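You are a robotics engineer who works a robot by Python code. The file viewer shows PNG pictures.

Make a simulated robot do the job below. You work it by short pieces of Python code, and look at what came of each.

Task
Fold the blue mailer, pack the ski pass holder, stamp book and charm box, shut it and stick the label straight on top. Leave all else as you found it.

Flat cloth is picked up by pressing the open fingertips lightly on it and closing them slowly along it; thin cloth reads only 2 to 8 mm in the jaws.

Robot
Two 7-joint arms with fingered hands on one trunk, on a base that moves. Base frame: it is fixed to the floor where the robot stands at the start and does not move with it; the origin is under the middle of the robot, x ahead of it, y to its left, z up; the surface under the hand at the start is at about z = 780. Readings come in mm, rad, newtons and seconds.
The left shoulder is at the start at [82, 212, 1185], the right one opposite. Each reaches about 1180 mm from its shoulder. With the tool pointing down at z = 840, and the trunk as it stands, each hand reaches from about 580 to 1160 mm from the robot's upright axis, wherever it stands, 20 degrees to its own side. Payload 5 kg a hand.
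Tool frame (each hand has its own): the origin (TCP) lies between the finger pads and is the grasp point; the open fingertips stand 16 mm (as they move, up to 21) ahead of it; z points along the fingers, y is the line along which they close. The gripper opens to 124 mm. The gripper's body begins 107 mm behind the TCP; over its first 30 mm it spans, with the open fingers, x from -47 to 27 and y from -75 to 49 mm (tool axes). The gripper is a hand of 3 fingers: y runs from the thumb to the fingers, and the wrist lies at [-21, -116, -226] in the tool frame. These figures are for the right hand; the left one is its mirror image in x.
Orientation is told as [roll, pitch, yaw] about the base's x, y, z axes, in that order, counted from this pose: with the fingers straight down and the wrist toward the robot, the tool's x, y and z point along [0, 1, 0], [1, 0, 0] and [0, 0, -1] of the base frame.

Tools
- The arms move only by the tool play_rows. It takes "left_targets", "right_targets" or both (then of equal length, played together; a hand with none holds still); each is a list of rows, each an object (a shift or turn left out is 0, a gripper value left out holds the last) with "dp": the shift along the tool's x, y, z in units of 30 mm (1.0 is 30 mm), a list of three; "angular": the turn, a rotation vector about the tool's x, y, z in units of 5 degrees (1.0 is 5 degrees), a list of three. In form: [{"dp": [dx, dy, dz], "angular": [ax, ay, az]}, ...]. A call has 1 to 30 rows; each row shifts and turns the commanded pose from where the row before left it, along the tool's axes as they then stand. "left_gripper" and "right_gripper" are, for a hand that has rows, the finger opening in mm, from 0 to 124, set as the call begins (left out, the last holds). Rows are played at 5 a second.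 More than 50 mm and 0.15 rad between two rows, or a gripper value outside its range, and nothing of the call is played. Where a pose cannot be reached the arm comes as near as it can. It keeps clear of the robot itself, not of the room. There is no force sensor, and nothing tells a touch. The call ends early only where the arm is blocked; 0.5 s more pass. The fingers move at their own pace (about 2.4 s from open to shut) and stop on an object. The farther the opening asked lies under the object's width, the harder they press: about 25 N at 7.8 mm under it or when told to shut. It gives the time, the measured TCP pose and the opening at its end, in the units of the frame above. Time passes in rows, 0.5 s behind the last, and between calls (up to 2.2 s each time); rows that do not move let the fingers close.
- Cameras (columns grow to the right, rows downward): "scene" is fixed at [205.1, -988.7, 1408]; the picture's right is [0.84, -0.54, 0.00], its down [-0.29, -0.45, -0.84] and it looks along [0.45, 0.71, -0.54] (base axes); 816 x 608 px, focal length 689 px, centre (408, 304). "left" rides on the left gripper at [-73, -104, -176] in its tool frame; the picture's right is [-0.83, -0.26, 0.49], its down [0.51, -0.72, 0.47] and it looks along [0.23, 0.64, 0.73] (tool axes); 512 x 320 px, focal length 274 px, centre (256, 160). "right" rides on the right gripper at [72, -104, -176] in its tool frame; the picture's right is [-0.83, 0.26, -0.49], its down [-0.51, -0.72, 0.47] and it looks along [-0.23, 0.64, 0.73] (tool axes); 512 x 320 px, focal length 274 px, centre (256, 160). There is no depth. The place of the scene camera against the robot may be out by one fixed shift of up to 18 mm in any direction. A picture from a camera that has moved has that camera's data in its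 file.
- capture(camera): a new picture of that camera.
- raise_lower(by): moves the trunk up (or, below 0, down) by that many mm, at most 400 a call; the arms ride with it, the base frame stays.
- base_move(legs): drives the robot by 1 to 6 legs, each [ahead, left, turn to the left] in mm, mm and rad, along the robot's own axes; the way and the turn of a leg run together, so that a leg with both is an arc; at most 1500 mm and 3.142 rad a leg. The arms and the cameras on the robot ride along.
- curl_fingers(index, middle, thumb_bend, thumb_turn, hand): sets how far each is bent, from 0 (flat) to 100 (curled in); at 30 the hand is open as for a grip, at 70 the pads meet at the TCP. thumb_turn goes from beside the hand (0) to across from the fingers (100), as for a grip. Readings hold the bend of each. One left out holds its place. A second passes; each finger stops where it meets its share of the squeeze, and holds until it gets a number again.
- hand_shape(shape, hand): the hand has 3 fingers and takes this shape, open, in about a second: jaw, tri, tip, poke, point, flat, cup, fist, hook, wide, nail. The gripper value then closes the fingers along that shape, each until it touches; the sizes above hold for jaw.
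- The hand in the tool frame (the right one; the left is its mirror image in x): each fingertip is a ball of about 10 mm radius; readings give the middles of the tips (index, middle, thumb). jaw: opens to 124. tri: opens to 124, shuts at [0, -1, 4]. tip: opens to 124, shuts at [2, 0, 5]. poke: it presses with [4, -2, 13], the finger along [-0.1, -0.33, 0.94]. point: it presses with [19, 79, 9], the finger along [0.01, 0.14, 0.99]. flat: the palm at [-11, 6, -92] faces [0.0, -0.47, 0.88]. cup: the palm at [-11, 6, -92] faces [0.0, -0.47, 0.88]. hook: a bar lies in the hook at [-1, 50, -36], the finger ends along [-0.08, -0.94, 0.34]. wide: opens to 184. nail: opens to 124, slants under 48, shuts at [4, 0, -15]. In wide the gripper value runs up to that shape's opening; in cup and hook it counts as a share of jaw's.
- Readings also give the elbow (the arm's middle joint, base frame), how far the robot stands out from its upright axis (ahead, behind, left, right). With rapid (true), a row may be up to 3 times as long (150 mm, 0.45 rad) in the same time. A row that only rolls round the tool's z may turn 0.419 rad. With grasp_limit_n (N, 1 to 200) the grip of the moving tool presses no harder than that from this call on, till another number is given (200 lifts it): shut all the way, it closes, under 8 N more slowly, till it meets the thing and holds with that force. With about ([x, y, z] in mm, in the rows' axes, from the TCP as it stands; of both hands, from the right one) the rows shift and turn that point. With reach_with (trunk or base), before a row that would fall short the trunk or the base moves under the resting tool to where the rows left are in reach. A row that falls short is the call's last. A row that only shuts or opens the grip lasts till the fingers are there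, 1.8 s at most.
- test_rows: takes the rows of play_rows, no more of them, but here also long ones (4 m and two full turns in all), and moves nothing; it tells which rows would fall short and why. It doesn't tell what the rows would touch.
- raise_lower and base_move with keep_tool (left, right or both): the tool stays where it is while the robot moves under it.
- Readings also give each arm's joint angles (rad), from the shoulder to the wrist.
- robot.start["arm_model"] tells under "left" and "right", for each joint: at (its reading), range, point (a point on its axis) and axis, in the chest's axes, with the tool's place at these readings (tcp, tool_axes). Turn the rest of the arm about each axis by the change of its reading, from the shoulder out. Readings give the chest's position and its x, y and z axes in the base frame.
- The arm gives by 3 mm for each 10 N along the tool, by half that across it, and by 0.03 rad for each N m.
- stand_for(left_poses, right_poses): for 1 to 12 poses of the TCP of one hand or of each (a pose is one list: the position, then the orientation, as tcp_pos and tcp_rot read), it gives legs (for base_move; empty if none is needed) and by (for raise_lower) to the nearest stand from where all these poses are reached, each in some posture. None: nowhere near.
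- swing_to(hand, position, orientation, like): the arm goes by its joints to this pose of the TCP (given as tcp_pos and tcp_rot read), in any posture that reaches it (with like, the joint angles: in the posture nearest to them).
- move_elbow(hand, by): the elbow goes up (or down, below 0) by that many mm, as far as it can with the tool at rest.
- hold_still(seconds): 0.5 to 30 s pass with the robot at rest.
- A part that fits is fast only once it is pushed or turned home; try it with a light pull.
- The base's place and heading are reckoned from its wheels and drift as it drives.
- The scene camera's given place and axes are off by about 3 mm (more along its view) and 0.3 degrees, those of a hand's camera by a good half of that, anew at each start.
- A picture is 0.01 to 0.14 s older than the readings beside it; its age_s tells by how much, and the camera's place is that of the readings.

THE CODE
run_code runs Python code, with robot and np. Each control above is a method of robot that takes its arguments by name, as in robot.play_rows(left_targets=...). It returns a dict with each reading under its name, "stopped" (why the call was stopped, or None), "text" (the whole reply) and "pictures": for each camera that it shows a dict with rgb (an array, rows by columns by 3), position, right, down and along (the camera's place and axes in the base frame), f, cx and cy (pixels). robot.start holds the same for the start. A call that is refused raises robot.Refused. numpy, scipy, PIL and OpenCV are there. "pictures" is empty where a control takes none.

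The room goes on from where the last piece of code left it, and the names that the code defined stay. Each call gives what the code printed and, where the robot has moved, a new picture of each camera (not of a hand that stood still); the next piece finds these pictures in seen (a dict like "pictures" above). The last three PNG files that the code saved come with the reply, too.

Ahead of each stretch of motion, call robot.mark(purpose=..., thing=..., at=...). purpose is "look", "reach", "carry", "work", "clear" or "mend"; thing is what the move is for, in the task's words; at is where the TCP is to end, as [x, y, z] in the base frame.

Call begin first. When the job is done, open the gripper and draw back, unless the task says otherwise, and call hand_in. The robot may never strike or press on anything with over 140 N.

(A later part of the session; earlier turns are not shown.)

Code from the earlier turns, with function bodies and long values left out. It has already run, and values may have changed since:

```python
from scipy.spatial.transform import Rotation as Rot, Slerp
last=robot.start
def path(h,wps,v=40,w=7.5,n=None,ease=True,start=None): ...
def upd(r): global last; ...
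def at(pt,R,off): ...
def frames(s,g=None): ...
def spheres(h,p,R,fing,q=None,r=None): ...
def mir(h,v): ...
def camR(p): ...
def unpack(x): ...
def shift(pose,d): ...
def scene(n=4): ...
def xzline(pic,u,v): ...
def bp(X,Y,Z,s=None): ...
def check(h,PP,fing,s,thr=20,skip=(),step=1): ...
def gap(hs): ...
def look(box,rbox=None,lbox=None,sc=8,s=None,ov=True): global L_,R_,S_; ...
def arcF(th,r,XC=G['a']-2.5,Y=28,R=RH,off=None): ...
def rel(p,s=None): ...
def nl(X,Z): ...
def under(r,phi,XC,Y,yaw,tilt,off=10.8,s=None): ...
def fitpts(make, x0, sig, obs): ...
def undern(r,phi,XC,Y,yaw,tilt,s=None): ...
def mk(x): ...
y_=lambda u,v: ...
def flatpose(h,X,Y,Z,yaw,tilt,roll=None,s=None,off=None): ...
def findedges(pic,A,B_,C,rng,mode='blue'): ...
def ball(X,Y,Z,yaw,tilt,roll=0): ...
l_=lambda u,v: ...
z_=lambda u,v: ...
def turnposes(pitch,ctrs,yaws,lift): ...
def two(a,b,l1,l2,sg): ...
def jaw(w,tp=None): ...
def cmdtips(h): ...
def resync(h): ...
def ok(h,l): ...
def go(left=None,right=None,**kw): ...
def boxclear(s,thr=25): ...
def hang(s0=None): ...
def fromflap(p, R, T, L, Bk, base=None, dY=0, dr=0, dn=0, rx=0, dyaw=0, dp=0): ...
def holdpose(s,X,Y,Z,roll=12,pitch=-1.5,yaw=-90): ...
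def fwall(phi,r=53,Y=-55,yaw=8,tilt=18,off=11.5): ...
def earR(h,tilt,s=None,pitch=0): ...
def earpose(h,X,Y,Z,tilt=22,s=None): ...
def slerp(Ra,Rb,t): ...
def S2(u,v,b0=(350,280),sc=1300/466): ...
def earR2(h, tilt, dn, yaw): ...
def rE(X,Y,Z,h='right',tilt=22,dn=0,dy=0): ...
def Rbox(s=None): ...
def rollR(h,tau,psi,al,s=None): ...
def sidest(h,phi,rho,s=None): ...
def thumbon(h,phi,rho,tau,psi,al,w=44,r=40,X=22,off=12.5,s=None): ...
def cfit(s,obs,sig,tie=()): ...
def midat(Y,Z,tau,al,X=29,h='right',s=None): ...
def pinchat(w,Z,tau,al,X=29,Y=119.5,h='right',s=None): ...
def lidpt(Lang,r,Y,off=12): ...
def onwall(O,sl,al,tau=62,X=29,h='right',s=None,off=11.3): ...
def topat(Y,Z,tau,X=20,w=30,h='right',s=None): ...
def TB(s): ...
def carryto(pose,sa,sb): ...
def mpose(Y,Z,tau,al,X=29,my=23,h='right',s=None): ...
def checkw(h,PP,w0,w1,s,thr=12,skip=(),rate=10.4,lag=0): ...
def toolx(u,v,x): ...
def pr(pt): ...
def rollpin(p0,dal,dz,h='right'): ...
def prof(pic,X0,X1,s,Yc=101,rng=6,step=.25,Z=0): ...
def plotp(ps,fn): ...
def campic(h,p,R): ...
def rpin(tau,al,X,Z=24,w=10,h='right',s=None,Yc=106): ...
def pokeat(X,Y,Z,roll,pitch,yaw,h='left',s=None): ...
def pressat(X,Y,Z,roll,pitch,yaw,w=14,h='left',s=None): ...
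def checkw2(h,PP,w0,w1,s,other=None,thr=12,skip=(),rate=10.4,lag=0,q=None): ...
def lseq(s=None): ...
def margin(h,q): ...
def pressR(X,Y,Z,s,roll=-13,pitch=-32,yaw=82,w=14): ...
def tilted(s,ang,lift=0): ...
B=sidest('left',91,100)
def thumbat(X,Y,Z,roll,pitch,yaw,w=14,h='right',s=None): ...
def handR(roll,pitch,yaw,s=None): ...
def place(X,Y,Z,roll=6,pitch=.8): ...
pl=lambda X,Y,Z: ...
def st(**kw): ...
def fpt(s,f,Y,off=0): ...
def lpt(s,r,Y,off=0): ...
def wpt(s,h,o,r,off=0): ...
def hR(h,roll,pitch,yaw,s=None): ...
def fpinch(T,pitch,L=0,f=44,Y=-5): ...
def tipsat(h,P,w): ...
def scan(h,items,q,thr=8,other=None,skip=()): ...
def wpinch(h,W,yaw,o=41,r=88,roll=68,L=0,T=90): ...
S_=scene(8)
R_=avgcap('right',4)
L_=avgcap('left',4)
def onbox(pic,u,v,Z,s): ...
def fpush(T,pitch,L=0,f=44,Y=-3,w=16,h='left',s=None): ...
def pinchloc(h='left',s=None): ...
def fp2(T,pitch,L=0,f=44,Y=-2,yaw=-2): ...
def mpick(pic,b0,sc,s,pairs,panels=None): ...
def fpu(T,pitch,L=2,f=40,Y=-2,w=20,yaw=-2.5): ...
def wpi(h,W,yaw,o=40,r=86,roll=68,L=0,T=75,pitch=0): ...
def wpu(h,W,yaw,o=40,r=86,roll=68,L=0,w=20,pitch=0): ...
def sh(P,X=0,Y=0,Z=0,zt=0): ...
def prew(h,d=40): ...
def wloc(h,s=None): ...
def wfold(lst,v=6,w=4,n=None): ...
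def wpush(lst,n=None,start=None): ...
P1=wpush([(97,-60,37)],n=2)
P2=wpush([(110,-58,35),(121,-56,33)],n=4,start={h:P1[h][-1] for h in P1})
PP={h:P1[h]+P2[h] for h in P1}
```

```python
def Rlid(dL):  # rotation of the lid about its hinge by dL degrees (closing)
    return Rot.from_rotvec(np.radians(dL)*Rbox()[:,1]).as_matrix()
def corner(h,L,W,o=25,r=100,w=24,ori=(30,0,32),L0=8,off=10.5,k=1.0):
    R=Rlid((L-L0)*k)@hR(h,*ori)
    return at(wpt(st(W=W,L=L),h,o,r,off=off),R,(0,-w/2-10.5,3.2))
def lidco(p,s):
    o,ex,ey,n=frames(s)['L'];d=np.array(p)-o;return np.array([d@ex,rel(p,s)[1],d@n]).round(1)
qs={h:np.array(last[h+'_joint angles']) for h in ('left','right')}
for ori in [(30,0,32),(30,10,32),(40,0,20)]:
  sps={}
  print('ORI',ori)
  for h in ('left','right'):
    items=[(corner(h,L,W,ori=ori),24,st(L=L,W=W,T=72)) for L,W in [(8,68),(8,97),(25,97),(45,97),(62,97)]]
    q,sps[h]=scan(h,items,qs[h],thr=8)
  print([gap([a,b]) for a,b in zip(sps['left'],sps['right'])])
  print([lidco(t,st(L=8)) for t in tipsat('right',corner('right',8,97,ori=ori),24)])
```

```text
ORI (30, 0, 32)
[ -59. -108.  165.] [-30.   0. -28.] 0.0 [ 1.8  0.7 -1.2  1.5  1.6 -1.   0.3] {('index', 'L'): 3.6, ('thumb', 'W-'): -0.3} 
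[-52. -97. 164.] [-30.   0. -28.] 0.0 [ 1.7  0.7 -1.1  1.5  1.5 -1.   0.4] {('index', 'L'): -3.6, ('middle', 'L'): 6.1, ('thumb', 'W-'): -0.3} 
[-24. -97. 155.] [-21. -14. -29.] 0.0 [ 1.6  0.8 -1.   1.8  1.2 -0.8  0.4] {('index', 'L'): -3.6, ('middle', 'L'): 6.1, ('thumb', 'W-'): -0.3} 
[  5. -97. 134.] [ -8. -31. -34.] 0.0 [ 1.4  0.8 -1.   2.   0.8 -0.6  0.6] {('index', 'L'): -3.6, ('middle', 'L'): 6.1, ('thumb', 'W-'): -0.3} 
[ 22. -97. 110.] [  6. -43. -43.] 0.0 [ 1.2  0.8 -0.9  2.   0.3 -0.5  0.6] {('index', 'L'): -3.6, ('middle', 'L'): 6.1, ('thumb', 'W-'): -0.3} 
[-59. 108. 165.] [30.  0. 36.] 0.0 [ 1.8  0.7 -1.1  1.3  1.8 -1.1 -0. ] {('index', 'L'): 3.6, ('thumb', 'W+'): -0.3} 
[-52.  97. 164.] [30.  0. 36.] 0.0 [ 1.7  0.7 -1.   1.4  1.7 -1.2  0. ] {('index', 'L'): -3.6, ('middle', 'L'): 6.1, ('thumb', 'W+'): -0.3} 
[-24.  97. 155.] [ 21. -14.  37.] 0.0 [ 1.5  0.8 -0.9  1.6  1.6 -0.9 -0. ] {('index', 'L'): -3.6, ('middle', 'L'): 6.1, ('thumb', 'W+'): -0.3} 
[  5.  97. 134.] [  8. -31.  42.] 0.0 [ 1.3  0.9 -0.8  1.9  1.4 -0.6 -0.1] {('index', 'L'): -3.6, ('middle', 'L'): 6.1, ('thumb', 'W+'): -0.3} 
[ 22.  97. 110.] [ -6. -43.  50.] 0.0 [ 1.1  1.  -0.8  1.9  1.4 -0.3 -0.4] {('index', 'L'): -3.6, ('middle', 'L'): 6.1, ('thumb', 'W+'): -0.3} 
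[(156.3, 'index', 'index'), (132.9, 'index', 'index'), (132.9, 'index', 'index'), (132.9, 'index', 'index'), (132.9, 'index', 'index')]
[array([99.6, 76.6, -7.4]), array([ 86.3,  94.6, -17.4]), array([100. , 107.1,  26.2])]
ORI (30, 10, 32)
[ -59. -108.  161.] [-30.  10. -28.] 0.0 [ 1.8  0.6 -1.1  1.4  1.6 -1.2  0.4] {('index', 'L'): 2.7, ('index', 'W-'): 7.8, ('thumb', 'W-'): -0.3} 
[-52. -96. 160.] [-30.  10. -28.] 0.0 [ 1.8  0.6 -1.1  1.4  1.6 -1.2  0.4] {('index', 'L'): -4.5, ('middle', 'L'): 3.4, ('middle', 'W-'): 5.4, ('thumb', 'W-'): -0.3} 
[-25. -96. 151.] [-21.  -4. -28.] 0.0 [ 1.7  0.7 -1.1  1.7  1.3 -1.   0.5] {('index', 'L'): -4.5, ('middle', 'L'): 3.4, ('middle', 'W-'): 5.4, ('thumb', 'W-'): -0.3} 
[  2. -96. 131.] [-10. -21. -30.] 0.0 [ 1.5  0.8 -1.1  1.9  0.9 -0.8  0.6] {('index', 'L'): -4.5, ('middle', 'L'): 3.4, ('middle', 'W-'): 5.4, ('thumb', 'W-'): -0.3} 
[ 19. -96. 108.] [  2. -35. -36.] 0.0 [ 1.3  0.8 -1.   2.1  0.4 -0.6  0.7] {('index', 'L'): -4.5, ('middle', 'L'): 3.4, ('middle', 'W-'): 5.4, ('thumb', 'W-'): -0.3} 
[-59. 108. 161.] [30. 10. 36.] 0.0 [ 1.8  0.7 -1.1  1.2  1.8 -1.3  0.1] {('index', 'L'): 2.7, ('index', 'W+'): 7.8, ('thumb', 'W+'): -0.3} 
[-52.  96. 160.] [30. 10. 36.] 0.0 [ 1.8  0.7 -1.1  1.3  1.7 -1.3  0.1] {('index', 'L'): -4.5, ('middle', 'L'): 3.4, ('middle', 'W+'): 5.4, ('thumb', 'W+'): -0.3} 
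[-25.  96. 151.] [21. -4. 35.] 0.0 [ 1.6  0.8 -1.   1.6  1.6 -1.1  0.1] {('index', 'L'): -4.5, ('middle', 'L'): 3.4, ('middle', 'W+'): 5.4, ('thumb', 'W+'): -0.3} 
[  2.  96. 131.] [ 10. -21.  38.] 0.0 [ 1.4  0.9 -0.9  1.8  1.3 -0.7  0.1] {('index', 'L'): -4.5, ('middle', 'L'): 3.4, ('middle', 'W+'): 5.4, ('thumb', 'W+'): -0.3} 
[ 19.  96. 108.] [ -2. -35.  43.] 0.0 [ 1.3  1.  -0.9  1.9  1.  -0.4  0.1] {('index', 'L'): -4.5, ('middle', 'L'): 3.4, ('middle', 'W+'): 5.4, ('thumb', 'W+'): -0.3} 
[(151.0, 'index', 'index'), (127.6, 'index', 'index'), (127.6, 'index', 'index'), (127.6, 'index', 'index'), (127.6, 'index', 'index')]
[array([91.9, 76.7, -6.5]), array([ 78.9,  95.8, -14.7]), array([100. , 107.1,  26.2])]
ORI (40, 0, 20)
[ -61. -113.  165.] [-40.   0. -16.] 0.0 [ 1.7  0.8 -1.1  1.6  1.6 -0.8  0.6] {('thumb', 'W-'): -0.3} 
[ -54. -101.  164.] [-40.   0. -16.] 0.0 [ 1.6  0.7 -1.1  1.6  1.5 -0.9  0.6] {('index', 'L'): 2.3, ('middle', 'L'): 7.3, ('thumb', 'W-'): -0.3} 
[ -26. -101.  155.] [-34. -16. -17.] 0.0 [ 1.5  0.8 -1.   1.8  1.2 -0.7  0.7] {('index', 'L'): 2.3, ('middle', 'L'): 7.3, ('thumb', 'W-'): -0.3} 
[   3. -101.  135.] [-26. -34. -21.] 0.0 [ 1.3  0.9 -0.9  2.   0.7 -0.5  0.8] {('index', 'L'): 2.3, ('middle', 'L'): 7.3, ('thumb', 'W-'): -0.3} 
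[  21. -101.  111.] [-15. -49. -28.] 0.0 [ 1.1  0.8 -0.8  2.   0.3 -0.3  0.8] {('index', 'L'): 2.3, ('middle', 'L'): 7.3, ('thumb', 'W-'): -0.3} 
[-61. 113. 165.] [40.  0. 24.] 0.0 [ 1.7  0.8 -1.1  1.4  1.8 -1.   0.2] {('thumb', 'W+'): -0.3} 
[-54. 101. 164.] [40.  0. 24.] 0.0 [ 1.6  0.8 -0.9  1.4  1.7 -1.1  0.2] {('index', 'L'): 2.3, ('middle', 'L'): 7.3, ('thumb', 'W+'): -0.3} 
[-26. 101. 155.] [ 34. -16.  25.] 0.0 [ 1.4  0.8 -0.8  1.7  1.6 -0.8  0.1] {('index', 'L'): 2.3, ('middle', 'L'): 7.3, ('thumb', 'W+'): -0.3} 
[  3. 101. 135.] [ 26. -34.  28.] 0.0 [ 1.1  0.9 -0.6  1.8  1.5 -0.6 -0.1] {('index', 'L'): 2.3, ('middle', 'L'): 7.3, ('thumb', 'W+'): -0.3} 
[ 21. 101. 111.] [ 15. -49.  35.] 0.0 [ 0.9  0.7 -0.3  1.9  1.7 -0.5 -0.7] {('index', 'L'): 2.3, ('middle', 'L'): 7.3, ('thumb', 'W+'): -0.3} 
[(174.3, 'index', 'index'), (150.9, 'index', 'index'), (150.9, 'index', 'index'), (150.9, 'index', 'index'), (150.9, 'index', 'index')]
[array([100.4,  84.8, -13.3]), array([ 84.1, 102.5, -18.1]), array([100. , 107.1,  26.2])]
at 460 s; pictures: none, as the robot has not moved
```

```python
ORI=(30,0,30)
sr=st(L=6,W=68,T=72)
PP={}
for h in ('left','right'):
    sg=1 if h=='right' else -1
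    w1=wpu(h,95,-55,o=37,r=87,L=4); w2=wpu(h,62,-50,o=42,r=87,L=6)
    w3=(bp(0,sg*140,160),hR(h,62,0,-38)); w4=(bp(-32,sg*160,168),hR(h,48,0,-6))
    w5=sh(corner(h,6,68,w=27,ori=ORI,L0=6),X=-3,Y=sg*30,Z=3)
    a=path(h,[w1,w2],n=5,ease=False);b=path(h,[w3,w4,w5],v=22,w=7.5,start=w2)
    PP[h]=a+b
    print(h,len(PP[h]),[rel(w[0]).round(0) for w in (w1,w2,w3,w4,w5)])
    print(checkw2(h,PP[h][4:],27,27,sr,thr=10))
```

```text
left 18 [array([-13., -93., 152.]), array([ -14., -116.,  151.]), array([  -0., -140.,  160.]), array([ -32., -160.,  168.]), array([ -67., -138.,  169.])]
0 [ 649.2 -317.3  939.1] 27 0.0 {('index', 'W-'): 7.0, ('middle', 'W-'): 9.2} 
[ 1.6  0.7 -0.8  1.5  1.4 -1.2  0.3]
right 18 [array([-13.,  93., 152.]), array([-14., 116., 151.]), array([  0., 140., 160.]), array([-32., 160., 168.]), array([-67., 138., 169.])]
0 [ 664.3 -549.   939.1] 27 0.0 {('index', 'W+'): 7.0, ('middle', 'W+'): 9.2} 
[ 1.6  0.7 -0.8  1.3  1.7 -1.3 -0. ]
at 460 s; pictures: none, as the robot has not moved
```

```python
upd(robot.hold_still(seconds=5))
robot.mark(purpose='reach',thing='lid corners of the blue mailer',at=[float(x) for x in PP['right'][-1][0]])
r=go(left=PP['left'],right=PP['right'],lg=27,rg=27)
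look((360,200,680,520),(0,0,512,320),(0,0,512,320),s=sr)
```

```text
left tcp [ 700.  -292.6  958.4] rpy [-30.1   0.  -26.4] | off cmd [-0.4 -0.7  1.5] [-0.1  0.  -0.1] | open 27.2 wide [61.0, 61.0, 61.0, 100.0]
   tips [[-9.2, 24.0, 5.1], [16.0, 23.0, 4.6], [-0.1, -23.8, 3.4]] -> [[716.8, -312.7, 958.6], [725.7, -292.5, 946.4], [677.9, -283.6, 955.5]] q [1.782, 0.749, -1.159, 1.499, 1.632, -0.983, 0.328] elbow [293.3, 124.2, 1081.4]
right tcp [ 720.1 -565.   955.4] rpy [30.1 -0.1 34.2] | off cmd [ 1.8  2.6 -1.5] [ 0.1 -0.1  0.5] | open 27.7 wide [62.0, 62.0, 61.0, 100.0]
   tips [[8.6, 22.7, 3.8], [-15.1, 23.5, 4.2], [0.1, -24.3, 4.1]] -> [[733.6, -544.5, 956.5], [745.7, -560.8, 944.2], [698.8, -576.9, 951.9]] q [1.826, 0.77, -1.187, 1.295, 1.888, -1.089, -0.058] elbow [285.9, -910.7, 1095.5]
at 469 s; pictures: scene, right, left, a.png, b.png, c.png
```

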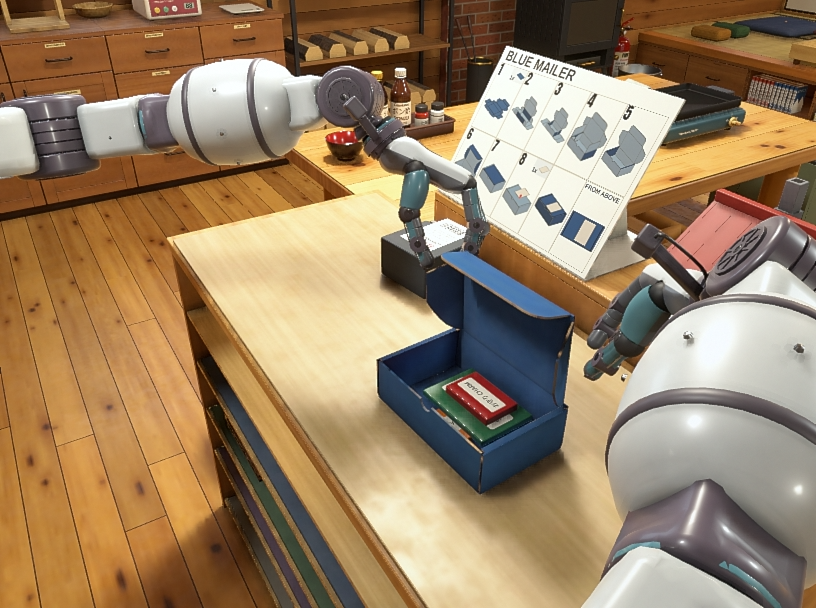

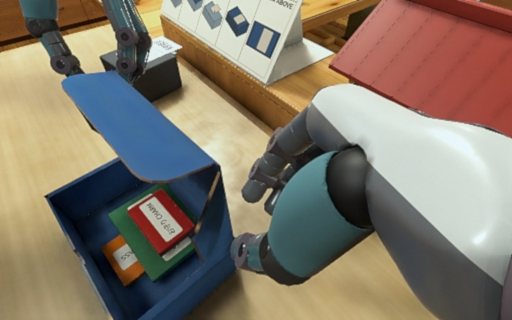

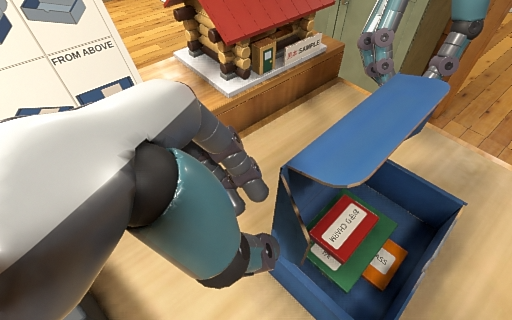

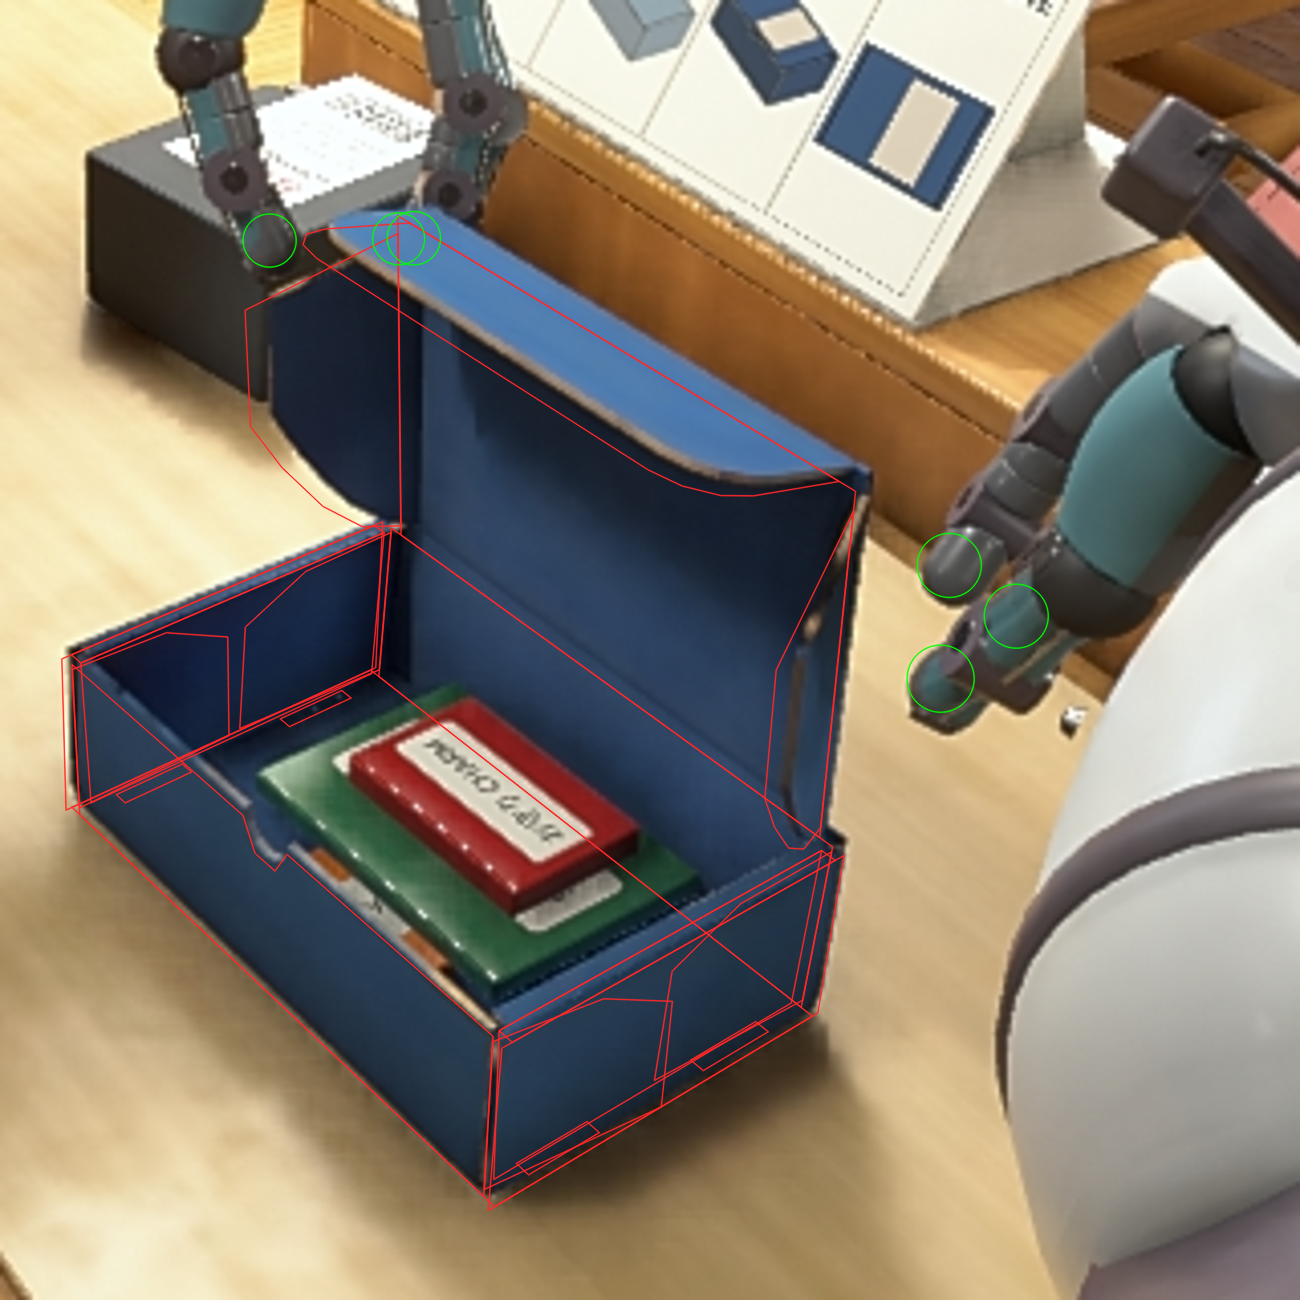

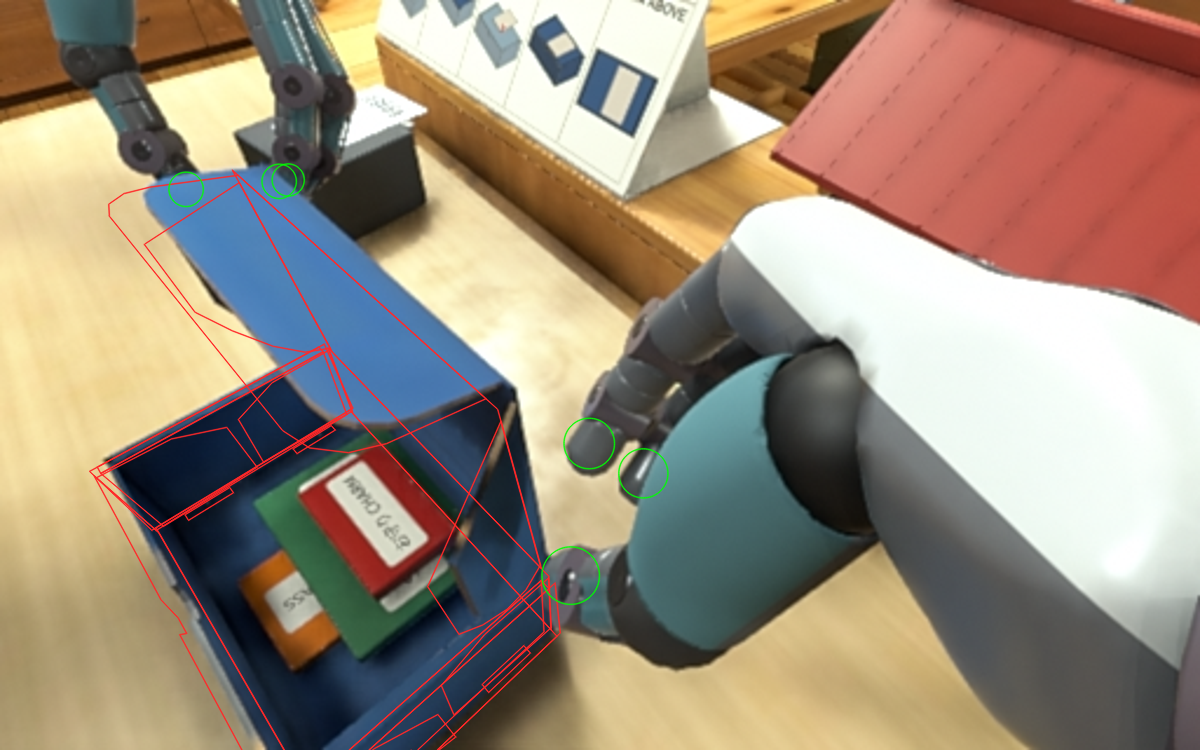

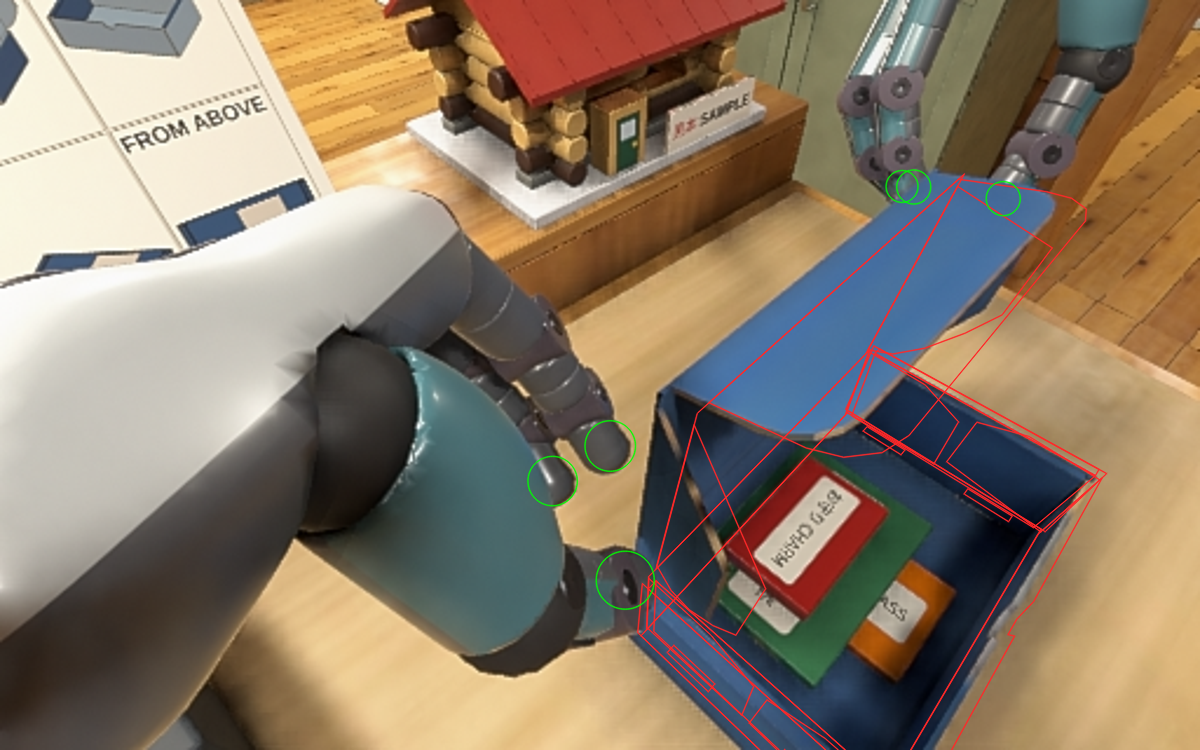

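```python
s0=sr
obs=[mpick(S_,(360,200),1300/320,s0,[(491,1210,497,1196,'base'),(67,810,70,797,'base'),(62,659,68,650,'O-'),(843,856,845,842,'O+'),(817,1013,822,1003,'base'),(856,491,870,470,'L'),(398,216,428,207,'L'),(245,311,270,292,'W-'),(250,425,272,410,'W-'),(776,670,800,648,'W+')]),
     mpick(R_,(0,0),1200/512,s0,[(90,471,106,459,'O-'),(497,409,514,388,'L'),(233,171,267,163,'L'),(429,587,447,554,'W+'),(460,634,476,612,'W+'),(156,529,165,520,'base'),(305,445,318,417,'T')]),
     mpick(L_,(0,0),1200/512,s0,[(1105,473,1093,477,'O+'),(698,414,662,394,'L'),(963,176,933,172,'L'),(766,590,724,572,'W-'),(736,635,710,617,'W-'),(1043,531,1037,527,'base'),(883,452,855,428,'T')])]
s1=cfit(s0,obs,{'x':10,'y':10,'z':1.5,'yaw':5,'B':1,'L':8,'W+':10,'W-':10,'T':8})
B.update({k:float(s1[k]) for k in ('x','y','yaw','B','L','z','W+','W-','T')})
look((360,200,680,520),(0,40,300,320),(212,40,512,320))
```

```text
{'x': 647.6, 'y': -430.6, 'z': 787.8, 'yaw': -176.8, 'B': 85.8, 'L': 6.4, 'W+': 68.0, 'W-': 68.1, 'T': 71.8} err [0.5 2.9 1.2 1.7 2.  2.  1.6 0.6 0.6 1.3 2.3 2.3 4.6 2.4 1.2 1.  8.5 2.1 1.1 3.1 2.  2.1 3.  7.1]
at 469 s; pictures: a.png, b.png, c.png
```

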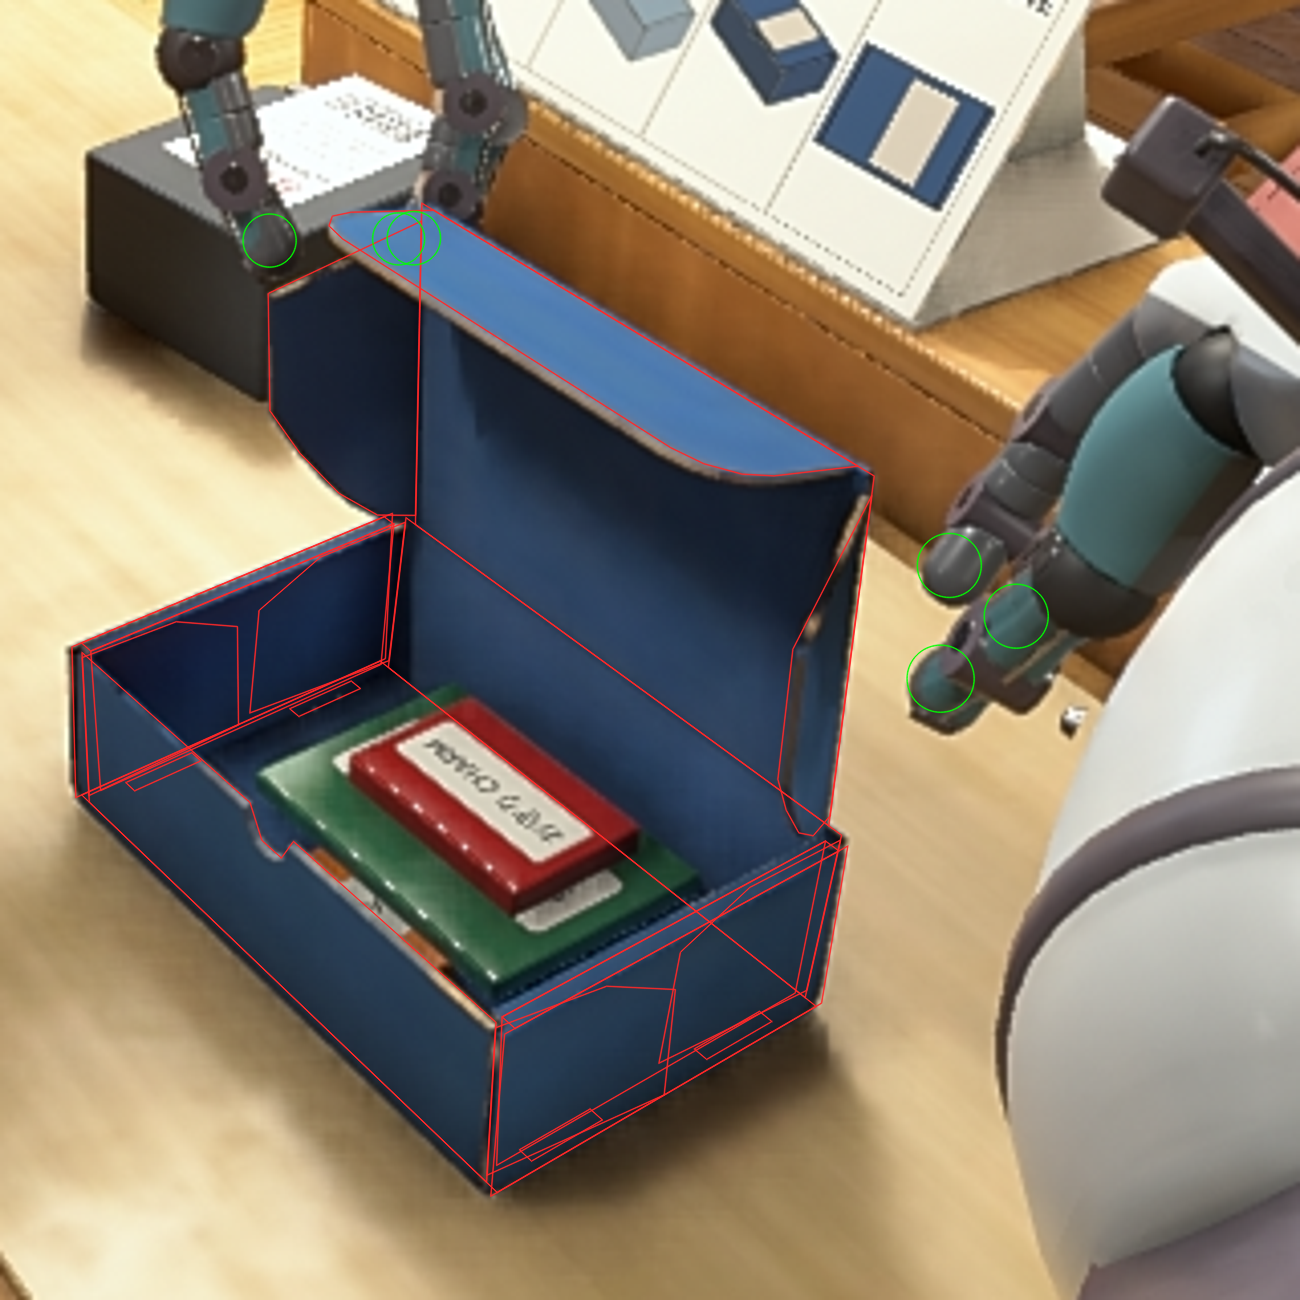

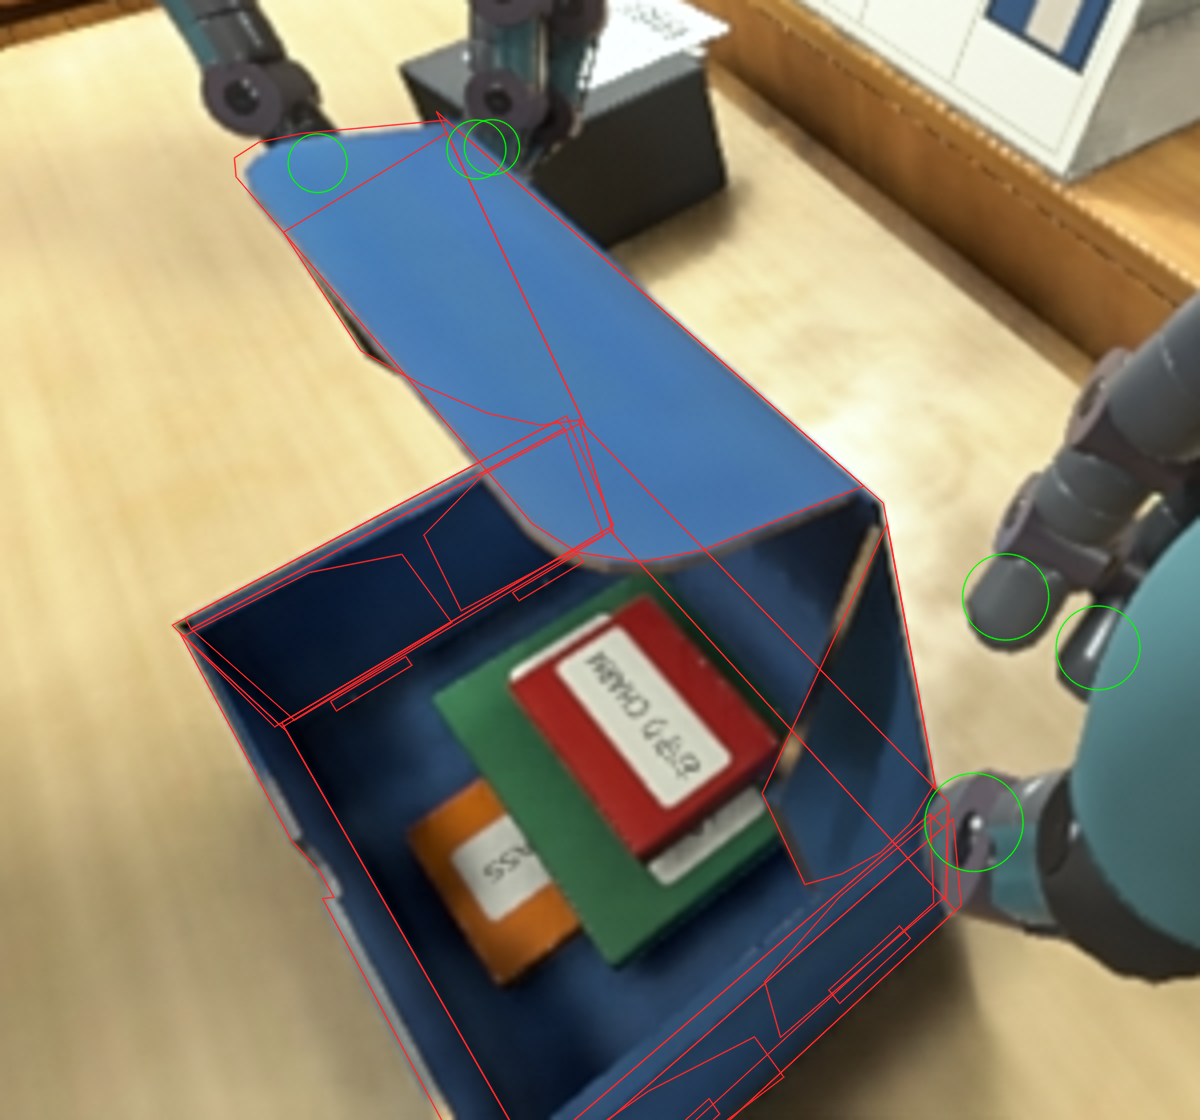

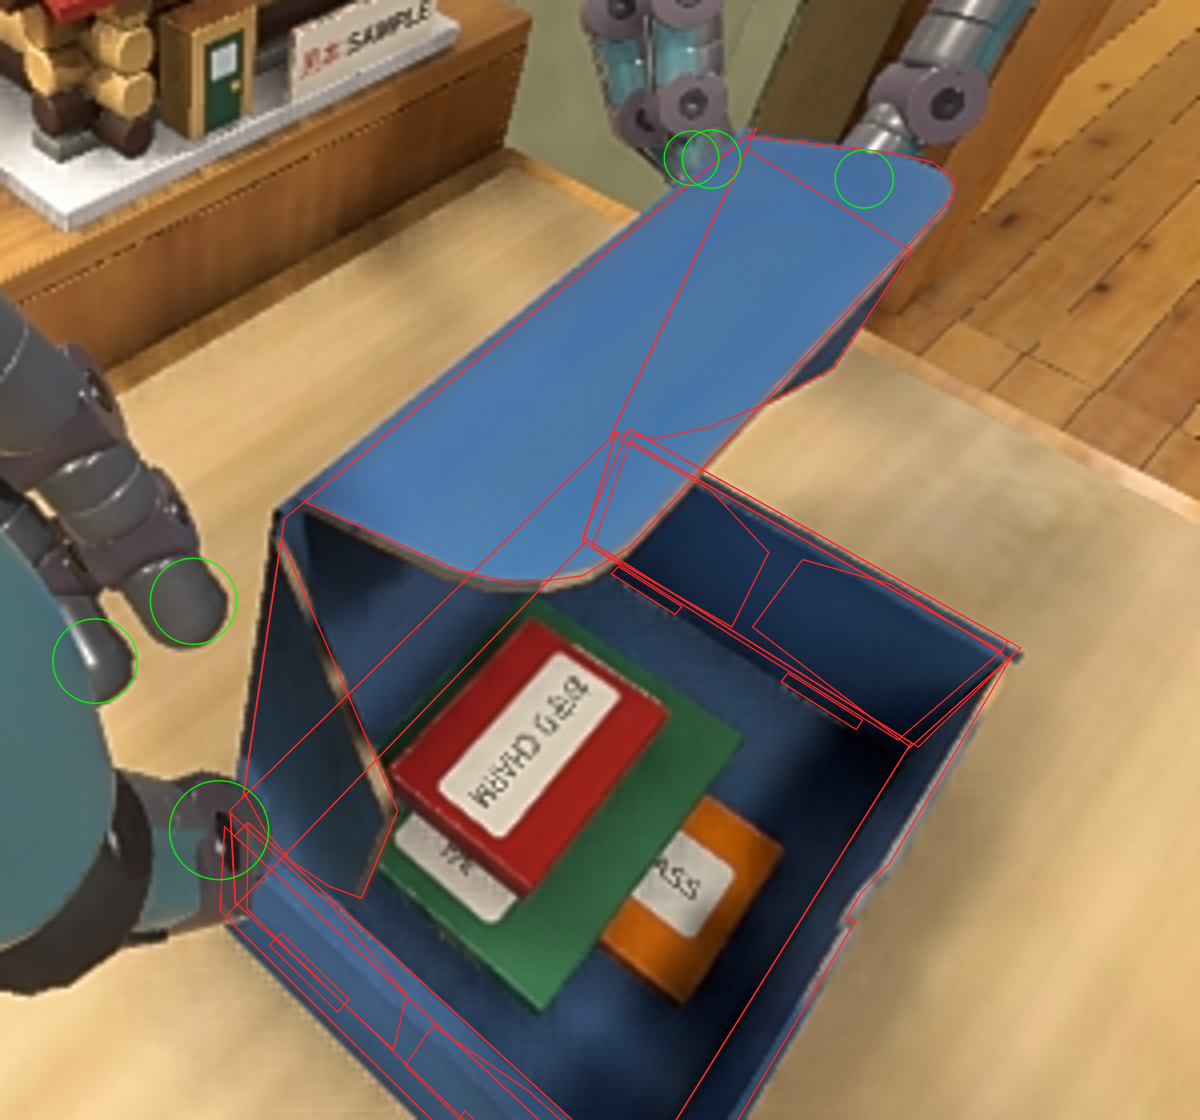

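```python
print('pass front',onbox(R_,410/4,40+830/4,7,B).round(0),onbox(R_,503/4,40+980/4,7,B).round(0))
L0=B['L']
def cor(h,L,W,o=25,r=100,w=27,off=10.5): return corner(h,L,W,o=o,r=r,w=w,ori=ORI,L0=L0,off=off)
PP={}
for h in ('left','right'):
    a=path(h,[cor(h,L0,68,o=26,off=13)],n=3,ease=False)
    b=path(h,[cor(h,L0,82,o=26),cor(h,L0+2,96),cor(h,16,98),cor(h,26,98)],n=8,v=6,start=a[-1],ease=False)
    PP[h]=a+b
    print(h,[lidco(t,B) for t in tipsat(h,a[-1],27)],[lidco(t,st(L=26)) for t in tipsat(h,b[-1],27)])
    checkw2(h,a,27,27,B,thr=6)
robot.mark(purpose='work',thing='shut the lid of the blue mailer, wings inside',at=[float(x) for x in cor('right',62,97)[0]])
r=go(left=PP['left'],right=PP['right'])
look((360,200,680,520),(50,40,350,320),(162,40,462,320),s=st(L=26,W=97))
```

```text
pass front [ 49. -33.   7.] [48. 32.  7.]
left [array([101.6, -90.7, -18.2]), array([  88.9, -109. ,  -28.3]), array([ 100. , -121.4,   19. ])] [array([101.6, -75.8, -10.8]), array([ 88.9, -94.2, -21. ]), array([ 100. , -106.6,   26.3])]
0 [ 703.8 -300.   956. ] 27 0.0 {('index', 'L'): 4.3, ('index', 'W-'): 4.3} 
1 [ 707.2 -308.   955. ] 27 0.0 {('index', 'L'): 4.3, ('index', 'W-'): 5.4} 
2 [ 710.6 -316.1  954.1] 27 0.0 {('thumb', 'W-'): 2.2} 
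right [array([101.6,  90.7, -18.2]), array([ 88.9, 109. , -28.3]), array([100. , 121.4,  19. ])] [array([101.6,  75.8, -10.8]), array([ 88.9,  94.2, -21. ]), array([100. , 106.6,  26.3])]
1 [ 721.3 -547.5  955. ] 27 0.0 {('index', 'L'): 5.2} 
2 [ 722.8 -537.4  954.1] 27 0.0 {('thumb', 'W+'): 2.2} 
left tcp [ 670.4 -334.7  946.3] rpy [-20.2 -17.  -28.4] | off cmd [-0.  -1.5  1.2] [-0.3  0.1 -0.2] | open 27.0 wide [61.0, 61.0, 61.0, 100.0]
   tips [[-9.2, 24.0, 5.1], [16.0, 23.0, 4.6], [0.7, -23.6, 3.8]] -> [[686.0, -355.0, 951.8], [698.7, -334.7, 943.6], [651.2, -325.1, 935.8]] q [1.705, 0.822, -1.187, 1.778, 1.241, -0.703, 0.494] elbow [261.9, 151.9, 1059.9]
right tcp [ 680.6 -523.8  944.5] rpy [ 20.  -17.1  34.8] | off cmd [-0.4  1.1 -0.6] [ 0.2 -0.1  0.2] | open 29.5 wide [62.0, 62.0, 60.0, 100.0]
   tips [[8.6, 22.7, 3.8], [-15.1, 23.5, 4.2], [1.7, -25.0, 3.1]] -> [[693.2, -503.6, 950.6], [708.5, -519.9, 942.7], [660.0, -534.9, 934.9]] q [1.717, 0.906, -1.183, 1.658, 1.66, -0.703, 0.016] elbow [239.0, -955.6, 1075.4]
at 472 s; pictures: scene, right, left, a.png, b.png, c.png
```

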